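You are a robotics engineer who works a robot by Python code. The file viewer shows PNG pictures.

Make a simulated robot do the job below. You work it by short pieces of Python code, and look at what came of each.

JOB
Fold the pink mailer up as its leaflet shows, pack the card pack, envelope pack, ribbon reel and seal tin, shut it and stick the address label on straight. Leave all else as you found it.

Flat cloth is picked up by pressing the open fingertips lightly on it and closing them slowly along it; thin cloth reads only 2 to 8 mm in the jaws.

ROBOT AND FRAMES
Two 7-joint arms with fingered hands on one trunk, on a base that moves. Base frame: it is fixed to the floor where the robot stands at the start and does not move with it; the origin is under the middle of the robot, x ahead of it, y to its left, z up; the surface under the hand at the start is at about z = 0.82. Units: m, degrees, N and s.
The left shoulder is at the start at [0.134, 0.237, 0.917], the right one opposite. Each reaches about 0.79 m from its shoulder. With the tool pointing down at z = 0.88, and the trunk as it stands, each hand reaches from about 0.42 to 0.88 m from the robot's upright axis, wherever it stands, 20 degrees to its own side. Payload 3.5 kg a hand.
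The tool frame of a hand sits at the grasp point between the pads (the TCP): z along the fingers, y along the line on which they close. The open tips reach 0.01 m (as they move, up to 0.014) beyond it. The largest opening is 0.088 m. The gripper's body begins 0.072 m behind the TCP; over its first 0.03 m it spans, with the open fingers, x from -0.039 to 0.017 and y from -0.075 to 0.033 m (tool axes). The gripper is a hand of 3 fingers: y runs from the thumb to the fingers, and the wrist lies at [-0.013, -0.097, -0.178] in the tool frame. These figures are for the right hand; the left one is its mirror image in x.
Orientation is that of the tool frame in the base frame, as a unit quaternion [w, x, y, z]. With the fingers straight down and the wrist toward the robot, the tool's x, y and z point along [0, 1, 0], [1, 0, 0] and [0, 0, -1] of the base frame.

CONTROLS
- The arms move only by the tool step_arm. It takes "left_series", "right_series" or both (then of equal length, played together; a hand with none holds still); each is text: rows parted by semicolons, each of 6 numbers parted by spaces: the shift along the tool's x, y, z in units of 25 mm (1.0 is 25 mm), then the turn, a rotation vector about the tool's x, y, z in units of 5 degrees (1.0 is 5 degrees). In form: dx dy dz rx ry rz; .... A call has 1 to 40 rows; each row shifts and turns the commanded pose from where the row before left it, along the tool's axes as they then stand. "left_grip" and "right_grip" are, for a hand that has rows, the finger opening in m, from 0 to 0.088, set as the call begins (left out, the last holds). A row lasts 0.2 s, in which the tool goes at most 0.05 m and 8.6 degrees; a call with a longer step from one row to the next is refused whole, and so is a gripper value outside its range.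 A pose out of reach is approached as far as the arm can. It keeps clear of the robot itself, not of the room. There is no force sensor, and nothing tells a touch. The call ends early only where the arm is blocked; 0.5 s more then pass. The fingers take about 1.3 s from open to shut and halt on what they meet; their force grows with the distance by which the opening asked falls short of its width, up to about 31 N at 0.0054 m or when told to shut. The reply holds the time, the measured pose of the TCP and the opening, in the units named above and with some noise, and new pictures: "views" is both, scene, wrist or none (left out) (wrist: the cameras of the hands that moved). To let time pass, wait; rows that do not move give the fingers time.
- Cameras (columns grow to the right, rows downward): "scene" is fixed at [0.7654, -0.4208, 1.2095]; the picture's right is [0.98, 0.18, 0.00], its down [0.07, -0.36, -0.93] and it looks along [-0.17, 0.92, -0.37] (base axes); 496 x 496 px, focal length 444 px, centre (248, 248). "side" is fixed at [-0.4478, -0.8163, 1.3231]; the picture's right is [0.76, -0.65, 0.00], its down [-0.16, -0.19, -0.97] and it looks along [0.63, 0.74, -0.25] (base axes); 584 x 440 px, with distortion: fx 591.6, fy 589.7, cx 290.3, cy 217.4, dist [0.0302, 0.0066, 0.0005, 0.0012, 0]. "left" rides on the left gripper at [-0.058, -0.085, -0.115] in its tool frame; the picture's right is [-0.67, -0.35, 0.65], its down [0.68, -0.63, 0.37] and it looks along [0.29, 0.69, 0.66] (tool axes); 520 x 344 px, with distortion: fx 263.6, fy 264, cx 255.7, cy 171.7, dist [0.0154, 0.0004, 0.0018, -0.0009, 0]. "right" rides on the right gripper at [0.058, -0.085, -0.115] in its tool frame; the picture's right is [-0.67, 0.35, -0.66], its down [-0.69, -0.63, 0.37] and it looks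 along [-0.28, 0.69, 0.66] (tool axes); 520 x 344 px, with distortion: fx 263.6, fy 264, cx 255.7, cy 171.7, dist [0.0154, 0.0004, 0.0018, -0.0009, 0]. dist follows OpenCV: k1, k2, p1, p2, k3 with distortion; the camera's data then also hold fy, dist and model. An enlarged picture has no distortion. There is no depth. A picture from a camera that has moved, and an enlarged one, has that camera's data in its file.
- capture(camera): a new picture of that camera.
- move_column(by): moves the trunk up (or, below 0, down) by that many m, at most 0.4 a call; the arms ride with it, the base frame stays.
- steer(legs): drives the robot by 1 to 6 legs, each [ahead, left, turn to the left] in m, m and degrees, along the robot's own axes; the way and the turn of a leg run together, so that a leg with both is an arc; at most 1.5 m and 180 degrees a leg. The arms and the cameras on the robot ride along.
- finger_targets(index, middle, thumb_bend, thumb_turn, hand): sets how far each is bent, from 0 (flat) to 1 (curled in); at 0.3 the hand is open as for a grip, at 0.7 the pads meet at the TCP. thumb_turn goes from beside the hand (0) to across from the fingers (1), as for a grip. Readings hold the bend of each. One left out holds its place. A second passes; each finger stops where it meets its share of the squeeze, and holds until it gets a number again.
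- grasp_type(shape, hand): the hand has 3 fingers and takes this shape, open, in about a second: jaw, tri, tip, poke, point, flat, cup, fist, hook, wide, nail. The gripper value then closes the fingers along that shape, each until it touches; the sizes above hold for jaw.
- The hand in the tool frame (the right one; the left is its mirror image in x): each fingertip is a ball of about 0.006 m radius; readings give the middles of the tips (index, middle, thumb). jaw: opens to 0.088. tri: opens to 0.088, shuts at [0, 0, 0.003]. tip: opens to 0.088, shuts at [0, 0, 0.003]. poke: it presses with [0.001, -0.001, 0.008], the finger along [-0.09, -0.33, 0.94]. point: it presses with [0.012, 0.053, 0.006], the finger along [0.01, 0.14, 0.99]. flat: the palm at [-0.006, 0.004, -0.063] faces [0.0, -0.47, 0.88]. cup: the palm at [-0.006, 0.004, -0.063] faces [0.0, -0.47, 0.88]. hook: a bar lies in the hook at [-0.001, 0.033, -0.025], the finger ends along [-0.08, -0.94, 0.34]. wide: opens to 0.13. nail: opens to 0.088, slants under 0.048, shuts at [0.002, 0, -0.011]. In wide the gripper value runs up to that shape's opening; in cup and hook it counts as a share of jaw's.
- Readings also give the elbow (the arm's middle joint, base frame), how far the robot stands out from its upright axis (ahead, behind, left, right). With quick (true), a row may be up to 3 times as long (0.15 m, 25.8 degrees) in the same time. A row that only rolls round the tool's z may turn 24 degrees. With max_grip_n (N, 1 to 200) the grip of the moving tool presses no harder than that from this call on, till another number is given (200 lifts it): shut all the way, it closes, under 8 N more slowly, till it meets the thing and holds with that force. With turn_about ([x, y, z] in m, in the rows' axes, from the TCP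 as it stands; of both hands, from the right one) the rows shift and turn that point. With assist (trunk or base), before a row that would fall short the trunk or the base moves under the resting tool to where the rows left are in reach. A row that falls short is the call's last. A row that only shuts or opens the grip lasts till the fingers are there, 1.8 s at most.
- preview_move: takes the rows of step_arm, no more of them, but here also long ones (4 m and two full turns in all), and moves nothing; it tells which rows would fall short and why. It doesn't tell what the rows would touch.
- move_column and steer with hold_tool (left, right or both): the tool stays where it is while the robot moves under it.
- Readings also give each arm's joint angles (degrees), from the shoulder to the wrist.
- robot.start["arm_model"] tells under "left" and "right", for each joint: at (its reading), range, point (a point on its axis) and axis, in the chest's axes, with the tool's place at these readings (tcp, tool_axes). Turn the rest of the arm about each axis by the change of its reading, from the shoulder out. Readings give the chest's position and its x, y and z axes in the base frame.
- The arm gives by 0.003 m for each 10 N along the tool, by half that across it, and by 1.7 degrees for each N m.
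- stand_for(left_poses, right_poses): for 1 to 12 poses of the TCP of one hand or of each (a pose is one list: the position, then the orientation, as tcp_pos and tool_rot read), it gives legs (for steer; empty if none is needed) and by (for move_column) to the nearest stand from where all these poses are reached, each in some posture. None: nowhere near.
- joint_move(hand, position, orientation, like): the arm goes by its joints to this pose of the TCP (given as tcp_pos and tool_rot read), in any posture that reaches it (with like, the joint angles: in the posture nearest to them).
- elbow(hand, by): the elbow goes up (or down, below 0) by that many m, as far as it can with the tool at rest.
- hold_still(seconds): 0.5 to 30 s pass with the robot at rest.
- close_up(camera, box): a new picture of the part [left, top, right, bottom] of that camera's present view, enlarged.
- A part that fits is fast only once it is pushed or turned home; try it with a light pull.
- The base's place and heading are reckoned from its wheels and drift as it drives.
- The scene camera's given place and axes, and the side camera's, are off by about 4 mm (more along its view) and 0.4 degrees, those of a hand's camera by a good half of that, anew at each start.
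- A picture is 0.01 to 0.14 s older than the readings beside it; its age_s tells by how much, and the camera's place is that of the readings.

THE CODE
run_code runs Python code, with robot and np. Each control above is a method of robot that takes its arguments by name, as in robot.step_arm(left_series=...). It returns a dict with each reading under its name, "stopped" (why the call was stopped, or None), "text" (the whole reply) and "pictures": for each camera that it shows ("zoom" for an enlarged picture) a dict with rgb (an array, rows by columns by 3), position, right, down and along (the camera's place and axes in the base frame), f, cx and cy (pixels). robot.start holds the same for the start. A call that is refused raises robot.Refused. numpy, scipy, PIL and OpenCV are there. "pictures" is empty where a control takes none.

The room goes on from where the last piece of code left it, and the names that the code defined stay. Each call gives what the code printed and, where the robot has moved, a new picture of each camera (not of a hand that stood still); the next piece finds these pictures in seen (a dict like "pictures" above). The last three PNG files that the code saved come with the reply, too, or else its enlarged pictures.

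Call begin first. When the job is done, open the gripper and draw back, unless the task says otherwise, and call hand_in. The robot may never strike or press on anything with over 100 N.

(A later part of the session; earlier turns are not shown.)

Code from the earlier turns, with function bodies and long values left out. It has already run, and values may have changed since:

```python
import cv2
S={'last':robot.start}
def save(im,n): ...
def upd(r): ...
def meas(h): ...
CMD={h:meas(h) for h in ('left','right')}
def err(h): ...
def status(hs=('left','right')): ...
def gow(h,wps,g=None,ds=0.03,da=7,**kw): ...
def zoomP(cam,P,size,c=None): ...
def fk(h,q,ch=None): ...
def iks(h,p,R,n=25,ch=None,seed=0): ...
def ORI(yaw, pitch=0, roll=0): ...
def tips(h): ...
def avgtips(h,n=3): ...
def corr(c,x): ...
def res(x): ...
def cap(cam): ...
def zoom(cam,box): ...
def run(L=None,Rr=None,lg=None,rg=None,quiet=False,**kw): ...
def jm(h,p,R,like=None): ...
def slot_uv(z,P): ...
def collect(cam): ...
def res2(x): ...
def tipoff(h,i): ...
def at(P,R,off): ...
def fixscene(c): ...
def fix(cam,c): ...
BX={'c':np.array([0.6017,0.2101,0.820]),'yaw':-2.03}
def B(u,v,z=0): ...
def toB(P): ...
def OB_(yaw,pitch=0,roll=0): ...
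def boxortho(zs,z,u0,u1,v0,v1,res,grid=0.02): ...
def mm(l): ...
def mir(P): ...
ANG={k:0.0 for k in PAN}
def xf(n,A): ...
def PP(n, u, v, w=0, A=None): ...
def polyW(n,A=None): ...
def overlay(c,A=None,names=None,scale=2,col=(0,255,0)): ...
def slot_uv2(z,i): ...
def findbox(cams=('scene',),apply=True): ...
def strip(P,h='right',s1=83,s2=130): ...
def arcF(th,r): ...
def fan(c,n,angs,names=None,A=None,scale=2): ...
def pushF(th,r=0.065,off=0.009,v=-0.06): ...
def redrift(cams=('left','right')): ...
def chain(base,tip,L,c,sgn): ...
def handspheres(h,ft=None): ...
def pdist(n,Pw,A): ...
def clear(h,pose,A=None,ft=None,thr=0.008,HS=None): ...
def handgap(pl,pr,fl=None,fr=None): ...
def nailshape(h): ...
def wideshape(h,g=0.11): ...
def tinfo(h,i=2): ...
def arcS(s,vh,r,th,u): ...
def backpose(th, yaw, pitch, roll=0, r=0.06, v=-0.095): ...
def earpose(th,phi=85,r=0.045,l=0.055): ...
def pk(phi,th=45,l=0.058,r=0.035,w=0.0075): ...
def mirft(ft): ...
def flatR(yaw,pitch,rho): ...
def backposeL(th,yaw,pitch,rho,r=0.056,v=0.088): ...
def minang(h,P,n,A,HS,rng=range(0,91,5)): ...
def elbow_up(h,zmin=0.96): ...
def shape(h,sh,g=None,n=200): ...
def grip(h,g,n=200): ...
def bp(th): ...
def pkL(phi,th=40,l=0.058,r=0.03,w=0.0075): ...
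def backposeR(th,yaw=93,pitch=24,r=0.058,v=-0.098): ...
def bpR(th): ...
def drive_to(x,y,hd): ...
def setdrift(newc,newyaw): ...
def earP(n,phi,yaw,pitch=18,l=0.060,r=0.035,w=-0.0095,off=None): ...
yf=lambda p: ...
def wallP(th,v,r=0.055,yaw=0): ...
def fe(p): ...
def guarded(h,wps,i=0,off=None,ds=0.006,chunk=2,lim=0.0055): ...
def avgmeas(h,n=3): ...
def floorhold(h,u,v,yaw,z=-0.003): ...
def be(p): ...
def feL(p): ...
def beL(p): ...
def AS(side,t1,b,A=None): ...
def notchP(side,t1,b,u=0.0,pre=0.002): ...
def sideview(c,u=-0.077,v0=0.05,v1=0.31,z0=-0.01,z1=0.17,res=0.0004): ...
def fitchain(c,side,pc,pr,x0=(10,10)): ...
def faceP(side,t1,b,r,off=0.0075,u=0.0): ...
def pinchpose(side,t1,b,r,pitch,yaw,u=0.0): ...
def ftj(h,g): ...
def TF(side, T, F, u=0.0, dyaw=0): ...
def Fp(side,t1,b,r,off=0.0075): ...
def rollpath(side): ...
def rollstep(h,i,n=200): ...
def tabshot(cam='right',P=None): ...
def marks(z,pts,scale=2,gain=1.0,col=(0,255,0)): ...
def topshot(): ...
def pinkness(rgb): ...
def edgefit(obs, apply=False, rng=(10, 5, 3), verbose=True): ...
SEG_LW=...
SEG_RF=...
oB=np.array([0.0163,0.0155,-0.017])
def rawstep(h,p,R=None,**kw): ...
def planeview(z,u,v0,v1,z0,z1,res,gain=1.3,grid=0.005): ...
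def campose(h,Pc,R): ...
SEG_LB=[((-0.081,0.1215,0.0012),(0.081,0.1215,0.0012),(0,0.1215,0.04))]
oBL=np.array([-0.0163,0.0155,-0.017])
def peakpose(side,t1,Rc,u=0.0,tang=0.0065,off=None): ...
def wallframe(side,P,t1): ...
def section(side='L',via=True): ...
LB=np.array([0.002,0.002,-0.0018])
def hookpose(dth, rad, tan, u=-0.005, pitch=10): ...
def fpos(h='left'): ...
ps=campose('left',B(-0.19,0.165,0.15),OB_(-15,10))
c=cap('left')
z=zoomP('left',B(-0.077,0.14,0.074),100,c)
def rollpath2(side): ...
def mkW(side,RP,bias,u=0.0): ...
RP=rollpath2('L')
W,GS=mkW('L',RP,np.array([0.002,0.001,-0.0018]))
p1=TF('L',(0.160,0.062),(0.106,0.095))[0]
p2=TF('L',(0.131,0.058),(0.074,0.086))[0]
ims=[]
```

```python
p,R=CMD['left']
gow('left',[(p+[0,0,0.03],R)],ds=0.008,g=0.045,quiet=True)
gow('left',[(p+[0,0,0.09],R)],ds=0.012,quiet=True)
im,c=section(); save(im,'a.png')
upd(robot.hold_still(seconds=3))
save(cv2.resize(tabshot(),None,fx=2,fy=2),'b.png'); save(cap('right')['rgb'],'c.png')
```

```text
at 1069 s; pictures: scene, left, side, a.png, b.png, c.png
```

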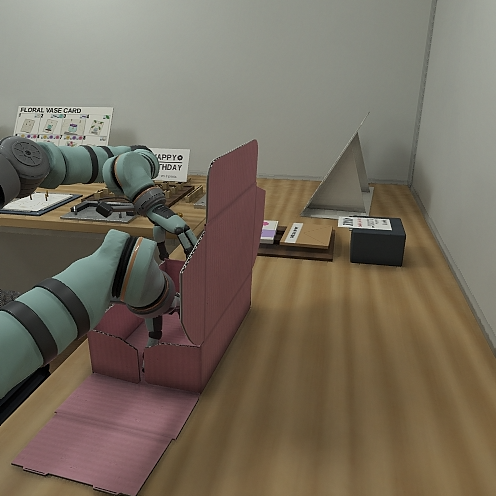

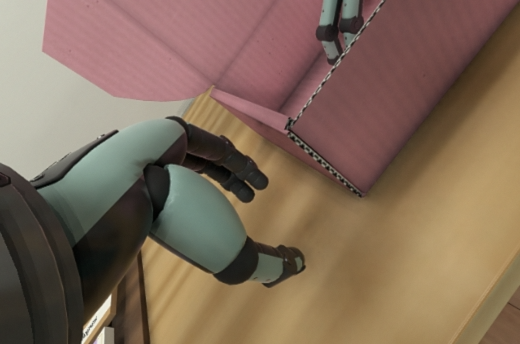

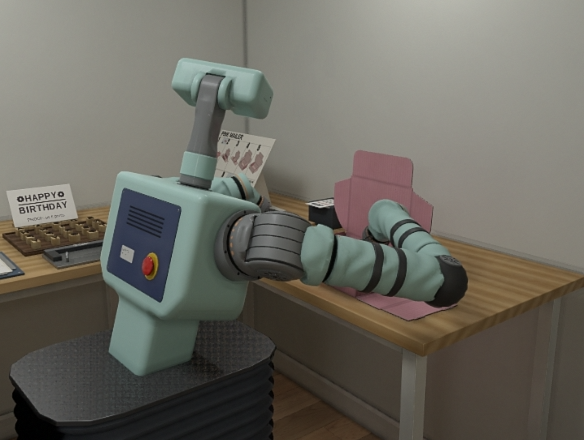

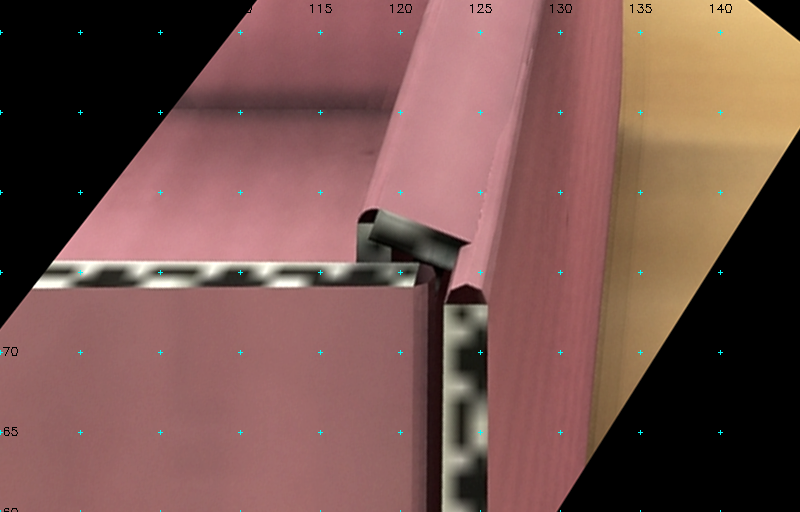

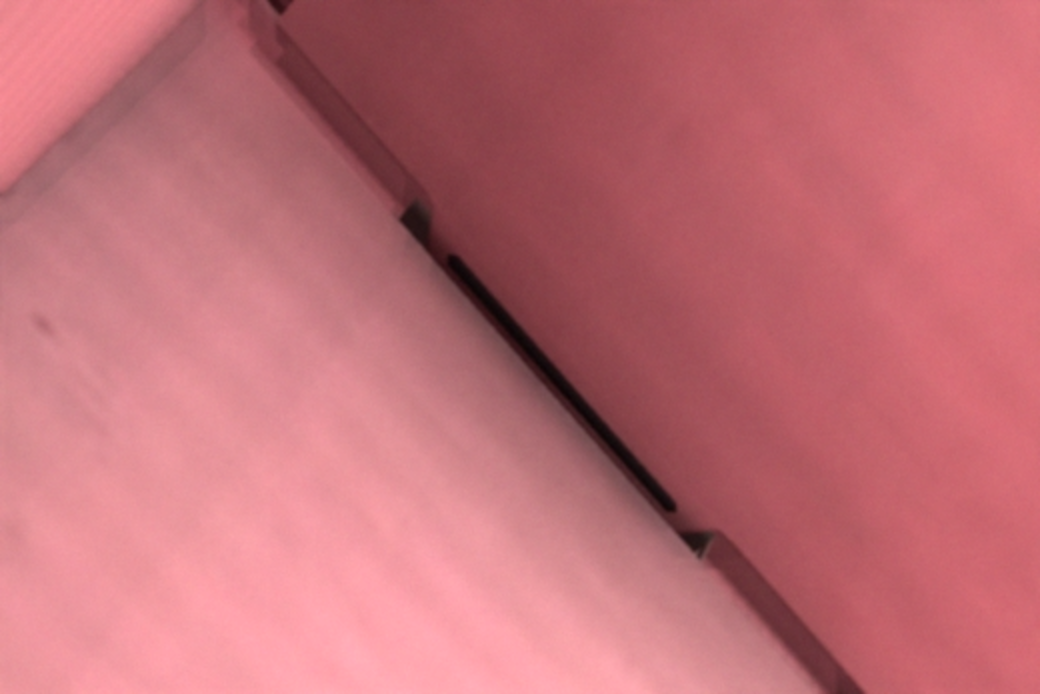

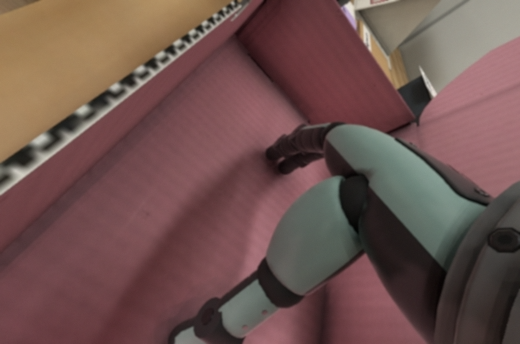

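```python
gow('left',[(B(-0.10,0.19,0.12),OB_(-40,10)),(B(-0.01,0.15,0.12),OB_(-90,0))],quiet=True)
shape('left','fist')
def ridge(zt,v=0.116,u=-0.015): return at(B(u,v,zt)-LB,OB_(-90,0),oBL)
gow('left',[ridge(0.11),ridge(0.092)],ds=0.01,quiet=True)
ims=[tabshot()]
for zt in (0.083,0.078):
    gow('left',[ridge(zt)],ds=0.002,quiet=True); upd(robot.hold_still(seconds=0.6)); tinfo('left'); ims.append(tabshot())
gow('left',[ridge(0.095)],ds=0.003,quiet=True); upd(robot.hold_still(seconds=1)); ims.append(tabshot())
save(np.vstack([np.hstack(ims[:2]),np.hstack(ims[2:])]),'a.png')
```

```text
left err [2.1 3.7 1.9] [-0.2 -0.1 -0.1] tipB [-14.3 117.6  88.6] [-0.0155, 0.0157, -0.0189]
left err [1.8 2.7 5.4] [-0.8 -0.1 -0.2] tipB [-14.8 116.5  86.9] [-0.0157, 0.0159, -0.0185]
at 1082 s; pictures: scene, left, side, a.png
```

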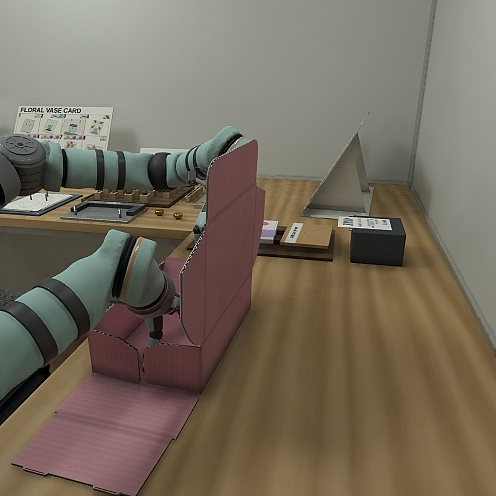

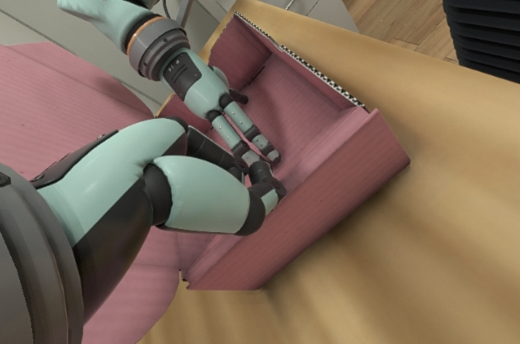

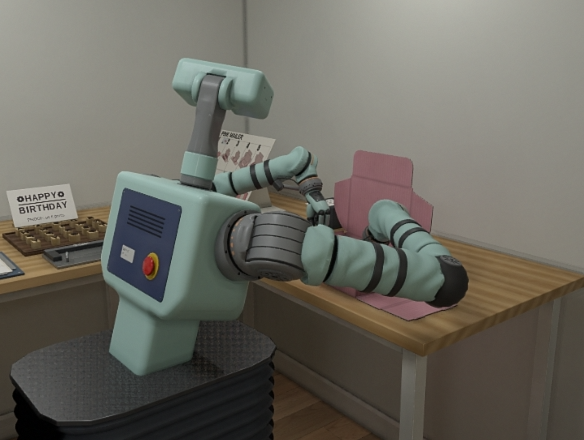

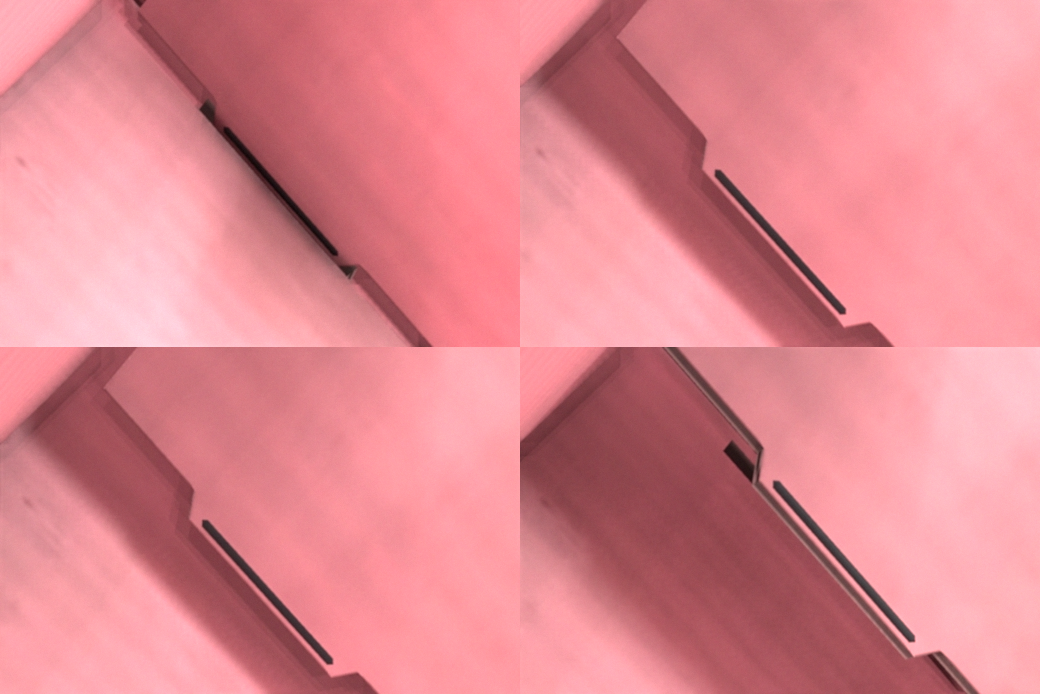

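```python
gow('left',[ridge(0.13)],quiet=True)
ps=campose('left',B(-0.19,0.15,0.15),OB_(-15,10)); gow('left',[(B(-0.10,0.19,0.12),OB_(-40,10)),ps],quiet=True); upd(robot.hold_still(seconds=0.5))
c=cap('left'); z=zoomP('left',B(-0.077,0.125,0.074),100,c)
save(planeview(z,-0.0765,0.10,0.15,0.058,0.090,0.0000625),'a.png')
c2=cap('right'); A=dict(ANG); A.update(sideL=84,stripL=62); save(fan(c2,'rollL',[60,70,80,90],A=A),'b.png')
```

```text
at 1086 s; pictures: scene, left, side, a.png, b.png
```

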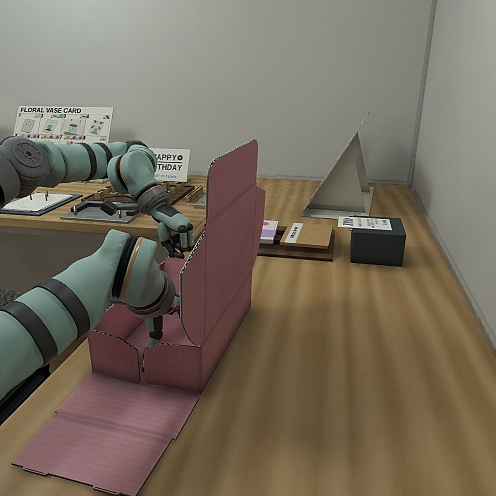

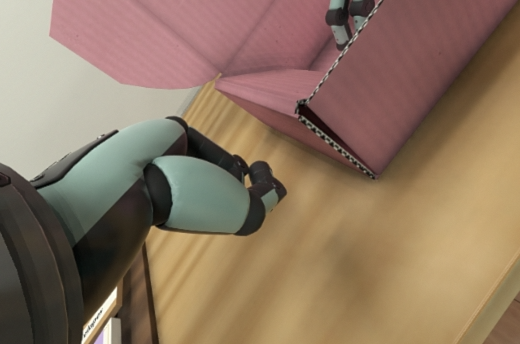

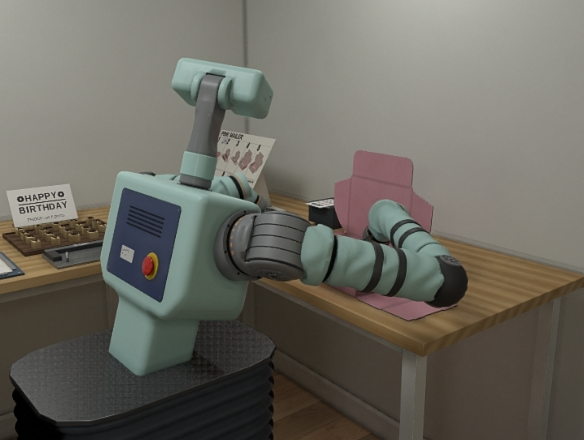

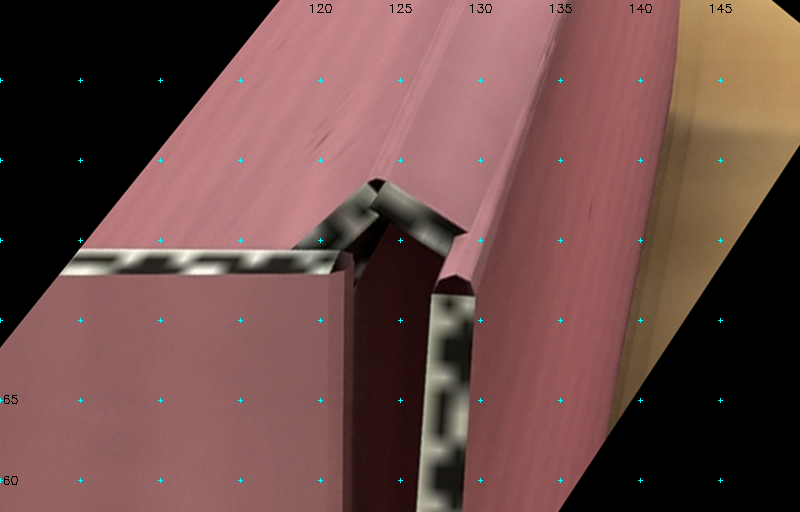

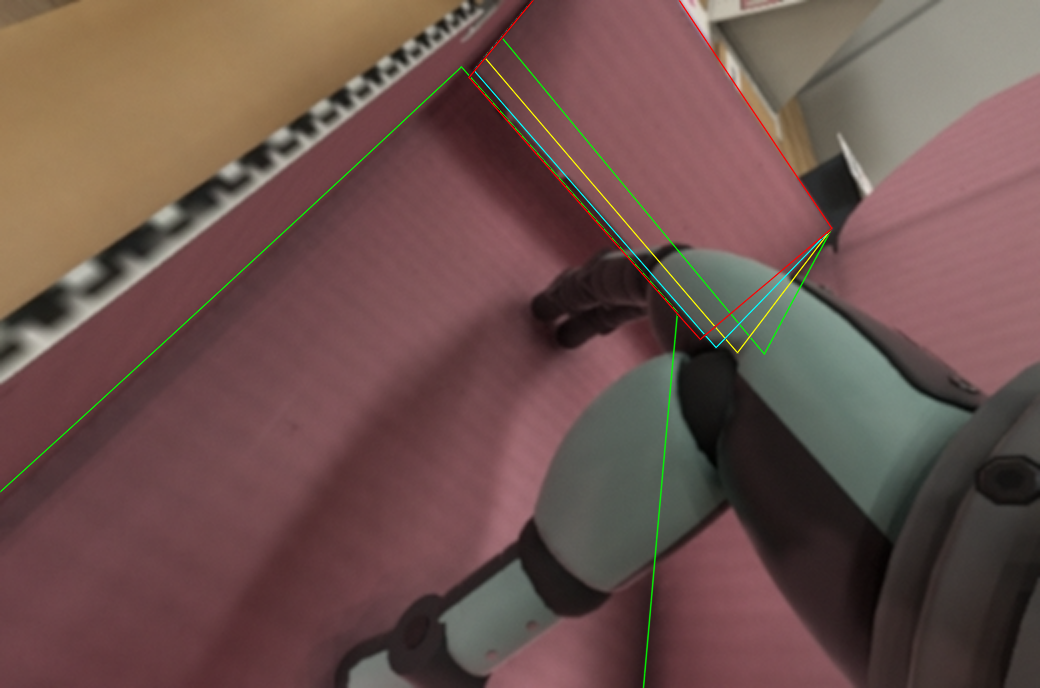

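```python
gow('left',[(B(-0.08,0.20,0.13),OB_(-40,10)),(B(0.02,0.15,0.13),OB_(-90,10))],quiet=True)
shape('left','jaw',0.05)
RP=rollpath2('L'); W,GS=mkW('L',RP,np.array([0.002,0.0,-0.0018]),u=0.024)
p1=TF('L',(0.142,0.075),(0.082,0.085),u=0.024)[0]
gow('left',[(p1[0]+[0,0,0.03],p1[1]),p1],quiet=True)
gow('left',[W[1]],ds=0.006,da=3,quiet=True)
for i in (2,3): rollstep('left',i)
x0=edgefit([(cap('left'),SEG_LW),(cap('scene'),SEG_RF)])
gow('right',[(B(-0.005,-0.028,0.03),OB_(85)),(B(-0.02,-0.01,0.135),OB_(85))],quiet=True)
shape('right','fist'); RF=OB_(85,10)
gow('right',[at(B(-0.042,0.10,0.125),RF,oB),at(B(-0.042,0.117,0.097),RF,oB)],ds=0.012,quiet=True); tinfo('right')
x1=edgefit([(cap('left'),SEG_LW),(cap('scene'),SEG_RF)])
print(handgap(meas('left'),meas('right')),np.round(toB(tips('left'))*1000,1))
c=cap('left'); z=zoomP('left',B(-0.042,0.117,0.085),160,c); save(marks(z,[np.array([B(-0.07,0.118,0.0795),B(0.0,0.118,0.0795)])]),'a.png')
c2=cap('right'); z=zoomP('right',B(-0.06,0.117,0.078),120,c2); save(marks(z,[np.array([B(-0.0765,0.118,0.0795),B(0.0,0.118,0.0795)])],gain=1.3),'b.png')
```

```text
130 F [77.6 56.9] want [75.  58.6] T [130.5  45.9] want [129.  47.] err [ 3.4  1.8 -2.4]
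140 F [90.8 47.6] want [78.8 50.7] T [128.5  40.7] want [129.  42.] err [ 3.5  5.3 -3.7]
edgefit n 110 shift mm [0.7 0.7] dyaw -0.28 med res 0.34
right err [ 0.2 -0.  -2.6] [-0.1 -0.3 -0.1] tipB [-42.3 117.3  93.7] [0.0167, 0.0156, -0.0164]
edgefit n 106 shift mm [ 0.3 -3.4] dyaw -0.73 med res 0.39
(13, 'palm', 'middle0') [[ 21.1  81.1  48.6]
 [ 34.5  80.1  48. ]
 [ 26.2 131.   40.7]]
at 1104 s; pictures: scene, right, left, side, a.png, b.png
```

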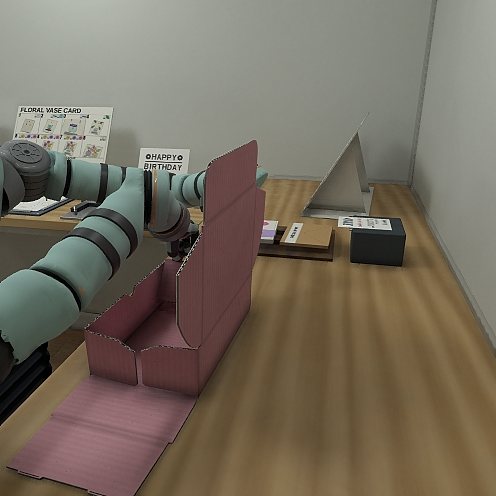

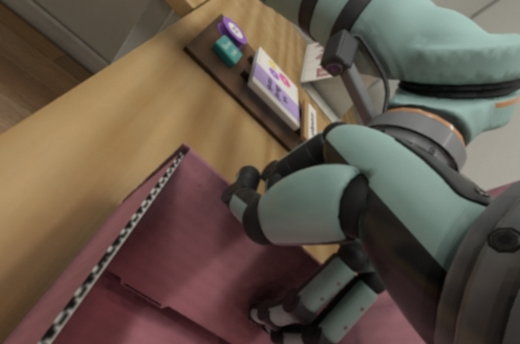

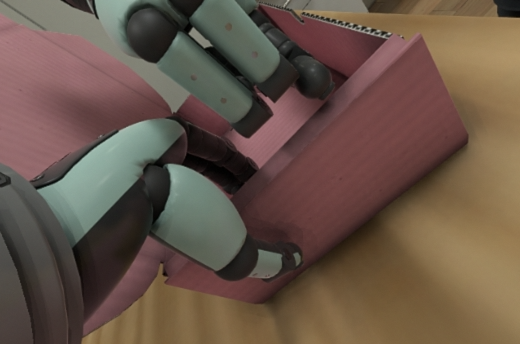

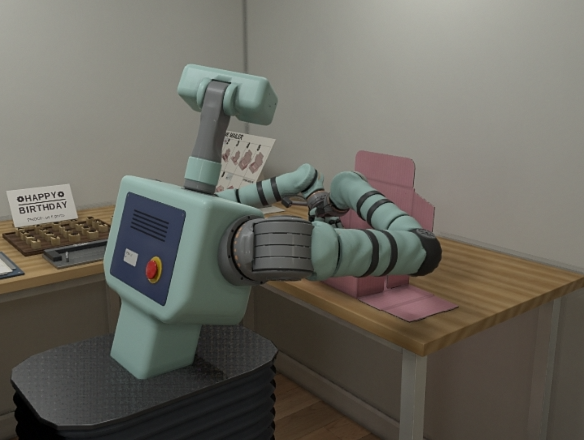

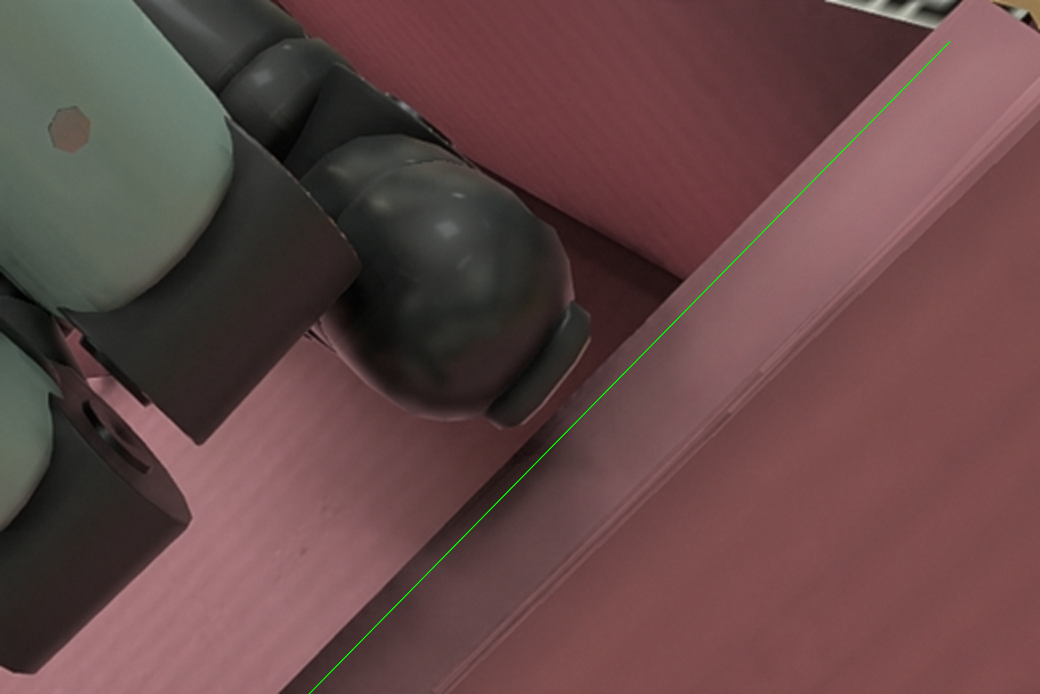

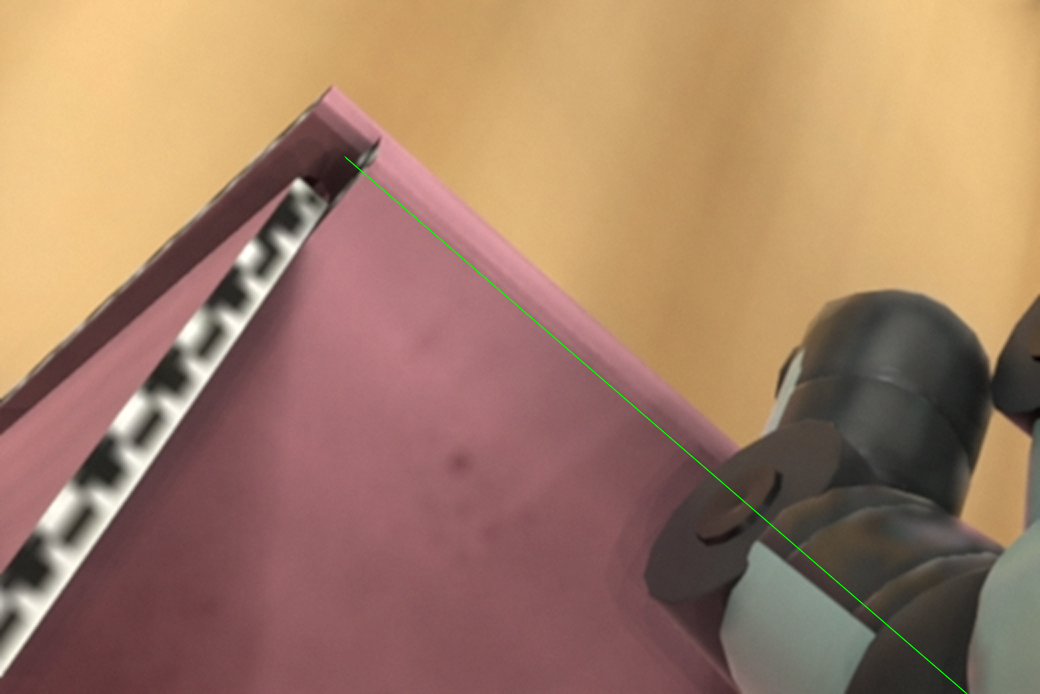

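```python
def rinfo(tag=''): print(tag,'R err',np.round(err('right')[0]*1000,1),'ball',np.round(toB(tips('right')[2])*1000,1),'| L F',fpos('left'),'T',np.round(toB(tips('left')[2])*1000,1),'w',S['last']['left_width'])
gow('right',[at(B(-0.042,0.118,0.089),RF,oB),at(B(-0.042,0.118,0.083),RF,oB)],ds=0.002,quiet=True); rinfo()
gow('right',[at(B(-0.042,0.1145,0.079),RF,oB)],ds=0.0015,quiet=True); rinfo()
BX['c']=BX['c']+np.r_[x1[:2]-x0[:2],0]; BX['yaw']+=x1[2]-x0[2]; print(BX); rinfo()
W,GS=mkW('L',RP,np.array([0.002,0.0,-0.0018]),u=0.024)
ims=[]
for i in (4,5,6):
    rollstep('left',i); rinfo(); ims.append(tabshot())
c=cap('left'); z=zoomP('left',B(-0.06,0.117,0.08),120,c); ims.append(z['rgb'])
save(np.vstack([np.hstack(ims[:2]),np.hstack(ims[2:])]),'a.png')
```

```text
R err [ 0.2 -0.3  2.4] ball [-40.8 119.4  89.1] | L F [26.2 81.2 48.9] T [ 24.5 131.5  41.4] w 0.0388
 R err [-1.3  0.2  6.6] ball [-42.9 115.3  87.8] | L F [26.  81.2 48.9] T [ 24.3 131.5  41.4] w 0.0388
{'c': array([0.5596, 0.1575, 0.82  ]), 'yaw': np.float64(-5.9990871690124195)}
 R err [-1.3  0.2  6.6] ball [-43.8 119.1  87.8] | L F [25.3 85.4 48.9] T [ 23.2 135.8  41.4] w 0.0388
150 F [84.5 42. ] want [84.1 43.5] T [130.1  36.6] want [129.  37.] err [ 2.1  1.1 -1.9]
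 R err [-1.   0.6  5.4] ball [-43.9 117.8  83.5] | L F [25.8 84.5 42. ] T [ 24.5 130.1  36.6] w 0.0336
158 F [91.1 37.7] want [89.1 38.3] T [131.4  33.7] want [129.  33.] err [ 2.3  1.6 -0.8]
 R err [-0.6  0.6  4.4] ball [-43.8 118.   83.6] | L F [25.9 91.1 37.7] T [ 25.  131.4  33.7] w 0.0282
166 F [96.9 32.8] want [94.9 33.8] T [126.7  29.7] want [129.  29.] err [ 2.9  1.  -2. ]
 R err [-0.6  0.5  4.4] ball [-43.1 119.1  83.7] | L F [26.9 96.9 32.8] T [ 25.  126.7  29.7] w 0.0222
at 1113 s; pictures: scene, right, left, side, a.png
```

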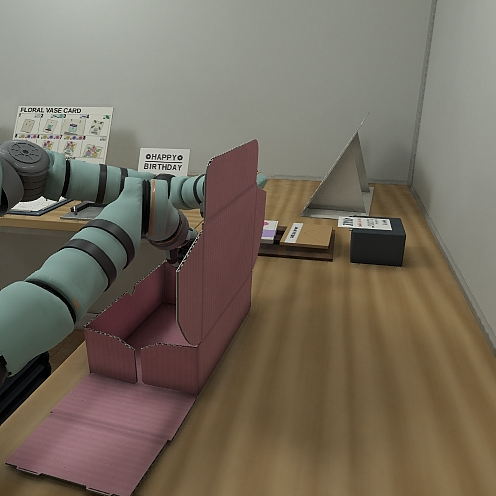

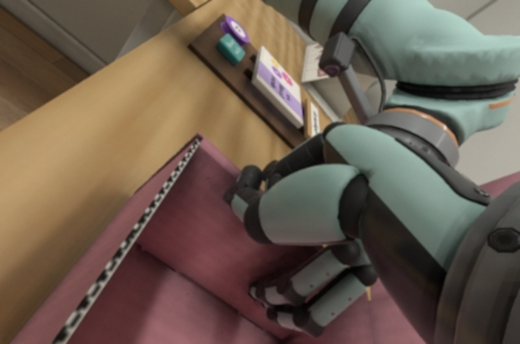

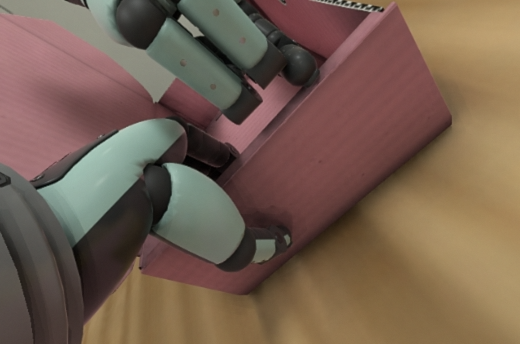

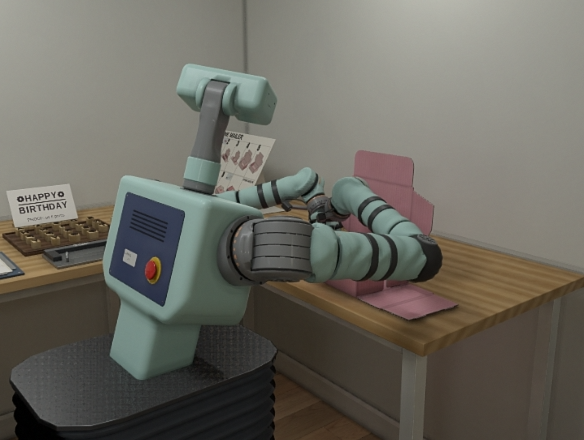

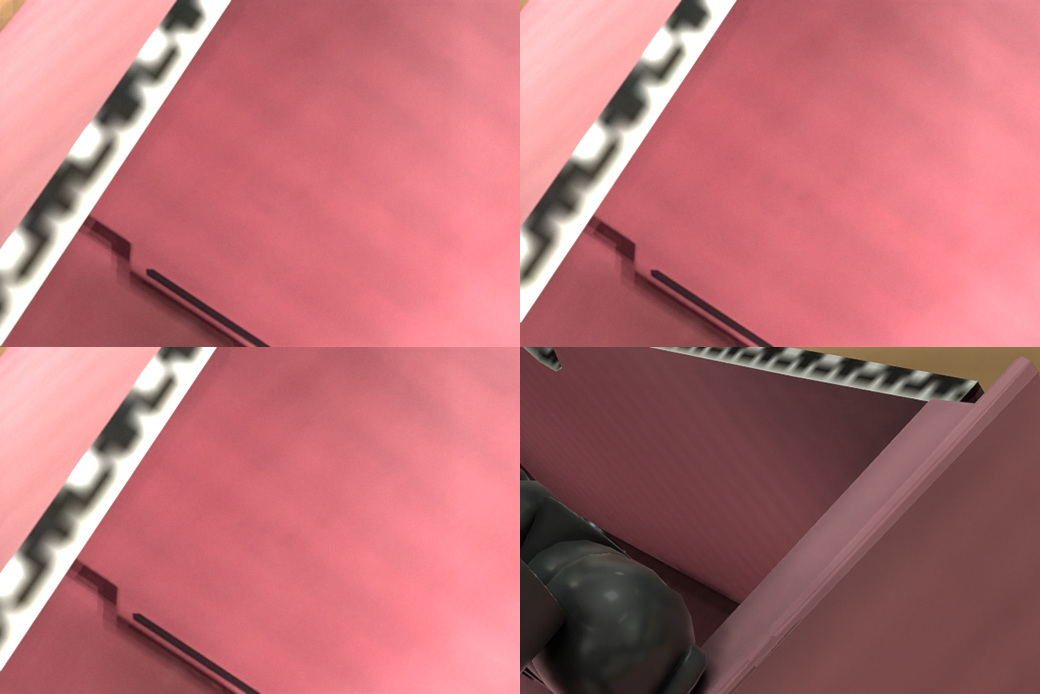

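```python
gow('right',[at(B(-0.043,0.117,0.094),RF,oB)],ds=0.003,quiet=True); rinfo()
ims=[tabshot()]
for i in (7,8):
    rollstep('left',i); rinfo(); ims.append(tabshot())
grip('left',0.0,200); upd(robot.hold_still(seconds=0.5)); rinfo(); ims.append(tabshot())
save(np.vstack([np.hstack(ims[:2]),np.hstack(ims[2:])]),'a.png')
c=cap('left'); z=zoomP('left',B(-0.07,0.117,0.08),100,c); save(z['rgb'],'b.png')
```

```text
R err [ 1.8  0.6 -3.3] ball [-42.3 111.7  81.7] | L F [27.5 96.6 31.8] T [ 25.5 131.1  28.4] w 0.0222
173 F [107.2  29.5] want [100.6  30.3] T [123.4  29.6] want [129.  27.] err [ 3.2  1.4 -2.3]
 R err [ 1.7  0.7 -3.4] ball [-41.6 116.5  89.8] | L F [ 26.9 107.2  29.5] T [ 24.  123.4  29.6] w 0.0131
180 F [109.   26.8] want [106.7  27.6] T [131.3  25.5] want [129.  26.] err [ 4.   1.8 -1.9]
 R err [ 1.5  0.5 -3.3] ball [-41.7 116.3  89.9] | L F [ 27.9 109.   26.8] T [ 26.3 131.3  25.5] w 0.0127
 R err [ 1.7  0.6 -3.5] ball [-41.5 116.4  89.7] | L F [ 28.3 111.6  25.9] T [ 25.2 127.4  26.2] w 0.0067
at 1119 s; pictures: scene, right, left, side, a.png, b.png
```

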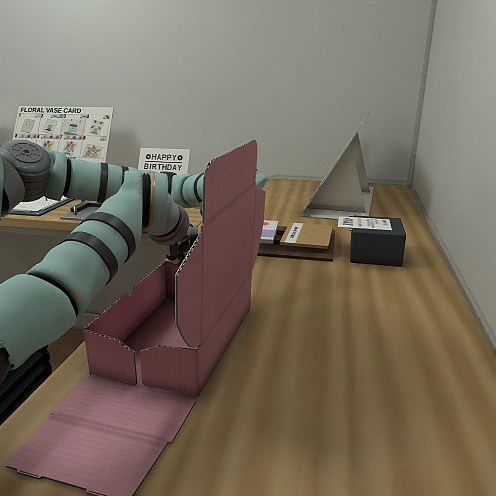

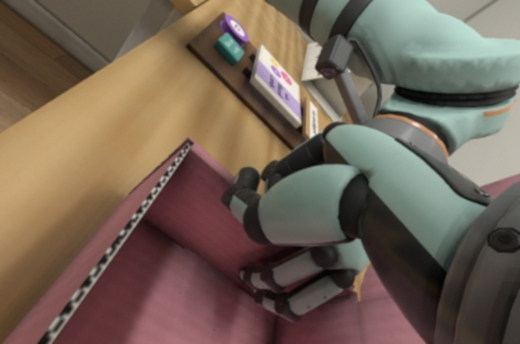

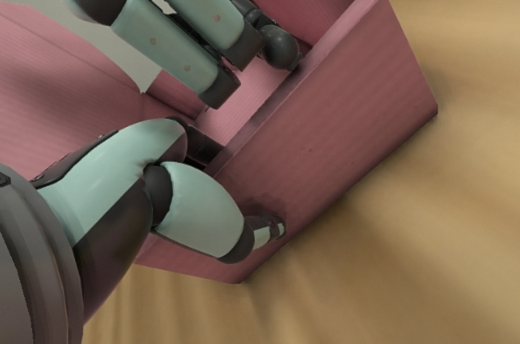

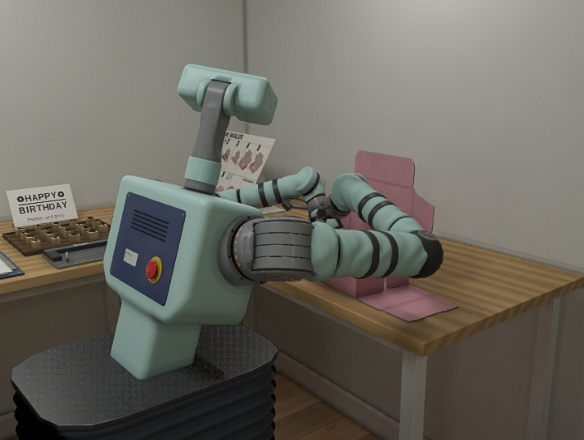

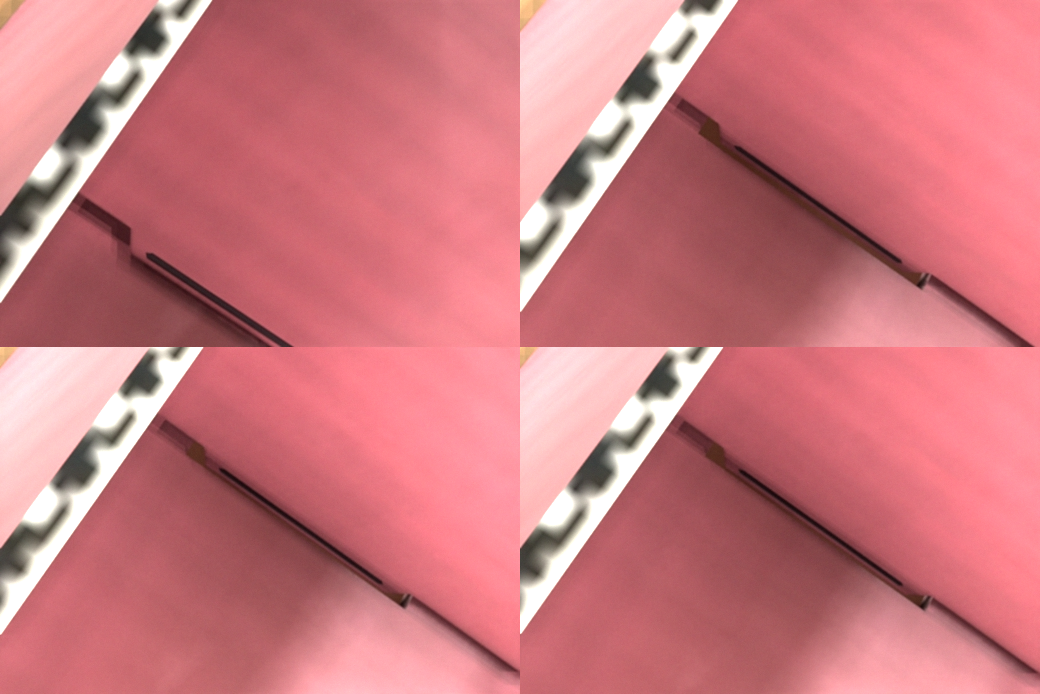

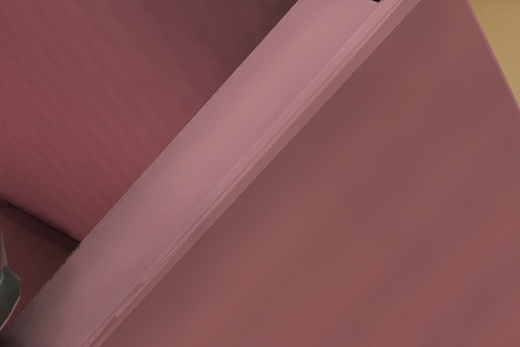

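```python
grip('left',0.010,200); rinfo()
gow('right',[at(B(-0.043,0.1165,0.087),RF,oB),at(B(-0.043,0.1165,0.080),RF,oB)],ds=0.002,quiet=True); rinfo(); ims=[tabshot()]
gow('right',[at(B(-0.043,0.1160,0.075),RF,oB)],ds=0.002,quiet=True); upd(robot.hold_still(seconds=0.7)); rinfo(); ims.append(tabshot())
grip('left',0.03,200); upd(robot.hold_still(seconds=0.7)); rinfo(); ims.append(tabshot())
gow('right',[at(B(-0.043,0.1160,0.096),RF,oB)],ds=0.002,quiet=True); upd(robot.hold_still(seconds=2)); rinfo(); ims.append(tabshot())
save(np.vstack([np.hstack(ims[:2]),np.hstack(ims[2:])]),'a.png')
```

```text
R err [ 1.7  0.6 -3.6] ball [-41.5 116.4  89.6] | L F [ 28.3 109.2  26.7] T [ 25.4 130.1  26.9] w 0.0113
 R err [-0.6 -1.4  3.6] ball [-43.3 116.2  86.6] | L F [ 25.5 108.   27.5] T [ 23.5 129.2  26.5] w 0.0113
 R err [ 0.3 -0.1  7.4] ball [-42.5 116.1  85.1] | L F [ 25.9 110.   26.7] T [ 24.8 130.8  26. ] w 0.011
 R err [-0.2  0.6  7.1] ball [-42.8 115.5  84. ] | L F [27.1 99.1 25.9] T [ 25.3 142.   23.8] w 0.0276
 R err [ 0.8 -0.2 -3.6] ball [-41.6 115.1  91.1] | L F [25.8 98.8 25.4] T [ 23.9 141.6  23.3] w 0.0276
at 1131 s; pictures: scene, left, side, a.png
```

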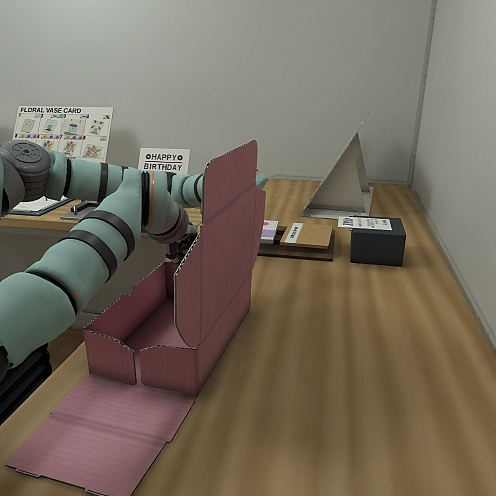

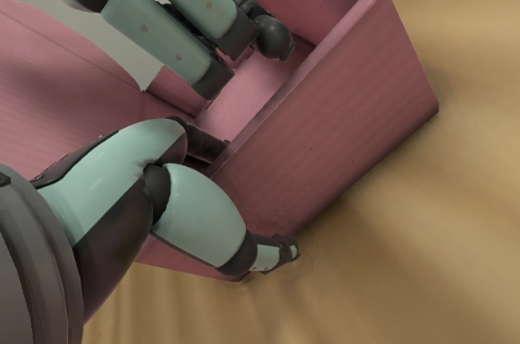

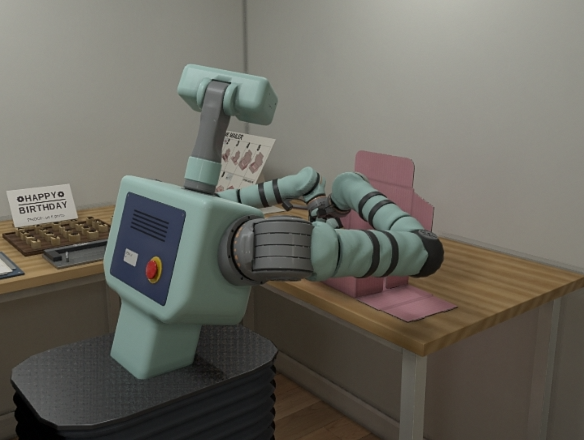

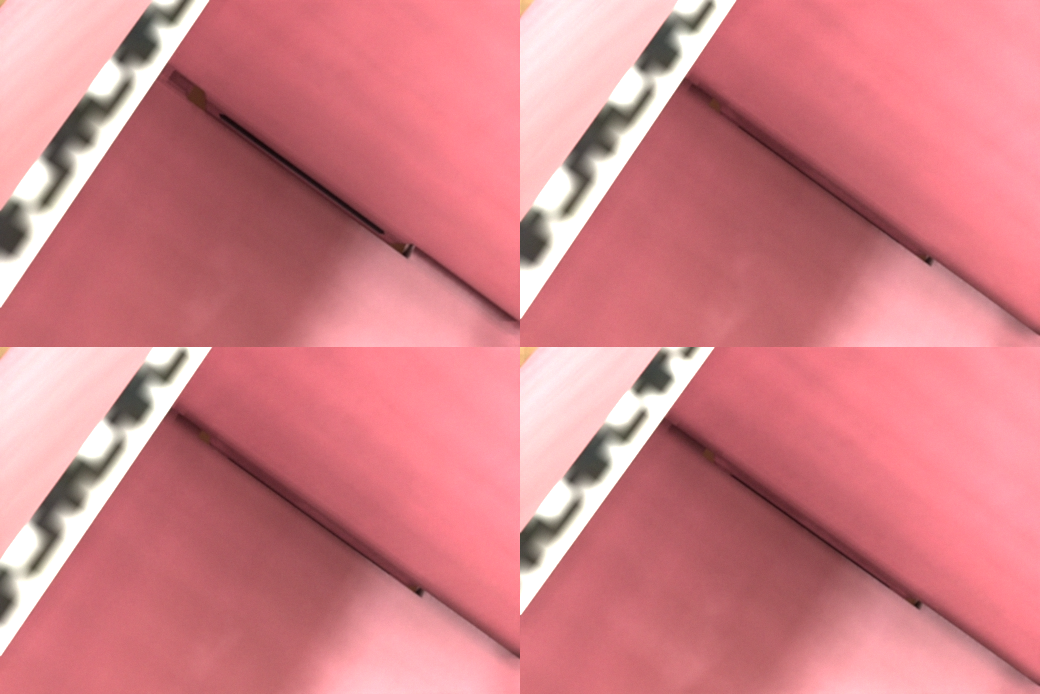

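```python
ANG.update(sideL=90,stripL=88,rollL=92,front=90.5,lid=-4)
gow('right',[at(B(-0.043,0.10,0.135),RF,oB),(B(-0.03,-0.05,0.15),OB_(85)),(B(-0.01,-0.22,0.15),OB_(85))],quiet=True)
p,R=CMD['left']; gow('left',[(p+[0,0,0.09],R)],ds=0.012,g=0.04,quiet=True)
gow('left',[(B(0.0,0.14,0.14),OB_(-85))],quiet=True)
nailshape('right'); status()
c=cap('left'); c2=cap('right'); cs=cap('scene')
SEG_RF2=SEG_RF[:4]+[((-0.02,-0.276,0.0015),(0.02,-0.276,0.0015),(0,-0.24,0))]
edgefit([(c,SEG_LB)]); edgefit([(c2,SEG_RF2)]); edgefit([(cs,SEG_RF)]); edgefit([(c,SEG_LB),(c2,SEG_RF2),(cs,SEG_RF)],apply=True)
save(overlay(c,ANG,['base','sideL','front','feR','beR']),'a.png'); save(overlay(c2,ANG,['base','sideR','rollR','feR','beR','front']),'b.png')
```

```text
right [[0.0041, -0.0085, -0.0281], [-0.0085, -0.011, -0.0378], [0.0017, -0.0294, -0.01]]
left p [0.5773 0.2984 0.9579] err mm [ 3.1  1.7 -2.1] deg [ 0.2 -0.1  0.2] w 0.0374 q [88.2, 61.5, -41.8, 93.5, 143.0, -100.6, -6.1] elb [0.3924, 0.5776, 1.0284]
right p [ 0.5259 -0.0617  0.9676] err mm [-0.8 -1.5 -2.4] deg [ 0.1 -0.2 -0.1] w 0.0118 q [77.3, 83.6, -35.3, 108.3, 146.7, -91.1, -5.3] elb [0.3072, -0.3327, 1.0553]
clock 1141.3 trunk [-0.116, 0.338] base [0.0307, 0.1607, 0.1]
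edgefit n 12 shift mm [-0.2 -1.5] dyaw -0.88 med res 0.04
edgefit n 54 shift mm [-0.4  2.7] dyaw -0.53 med res 0.24
edgefit n 64 shift mm [-2.9 -6.6] dyaw -0.23 med res 0.23
edgefit n 121 shift mm [-2.3 -1. ] dyaw -0.16 med res 0.31
{'c': array([0.5574, 0.1565, 0.82  ]), 'yaw': np.float64(-6.160332130426771)}
at 1141 s; pictures: scene, right, left, side, a.png, b.png
```

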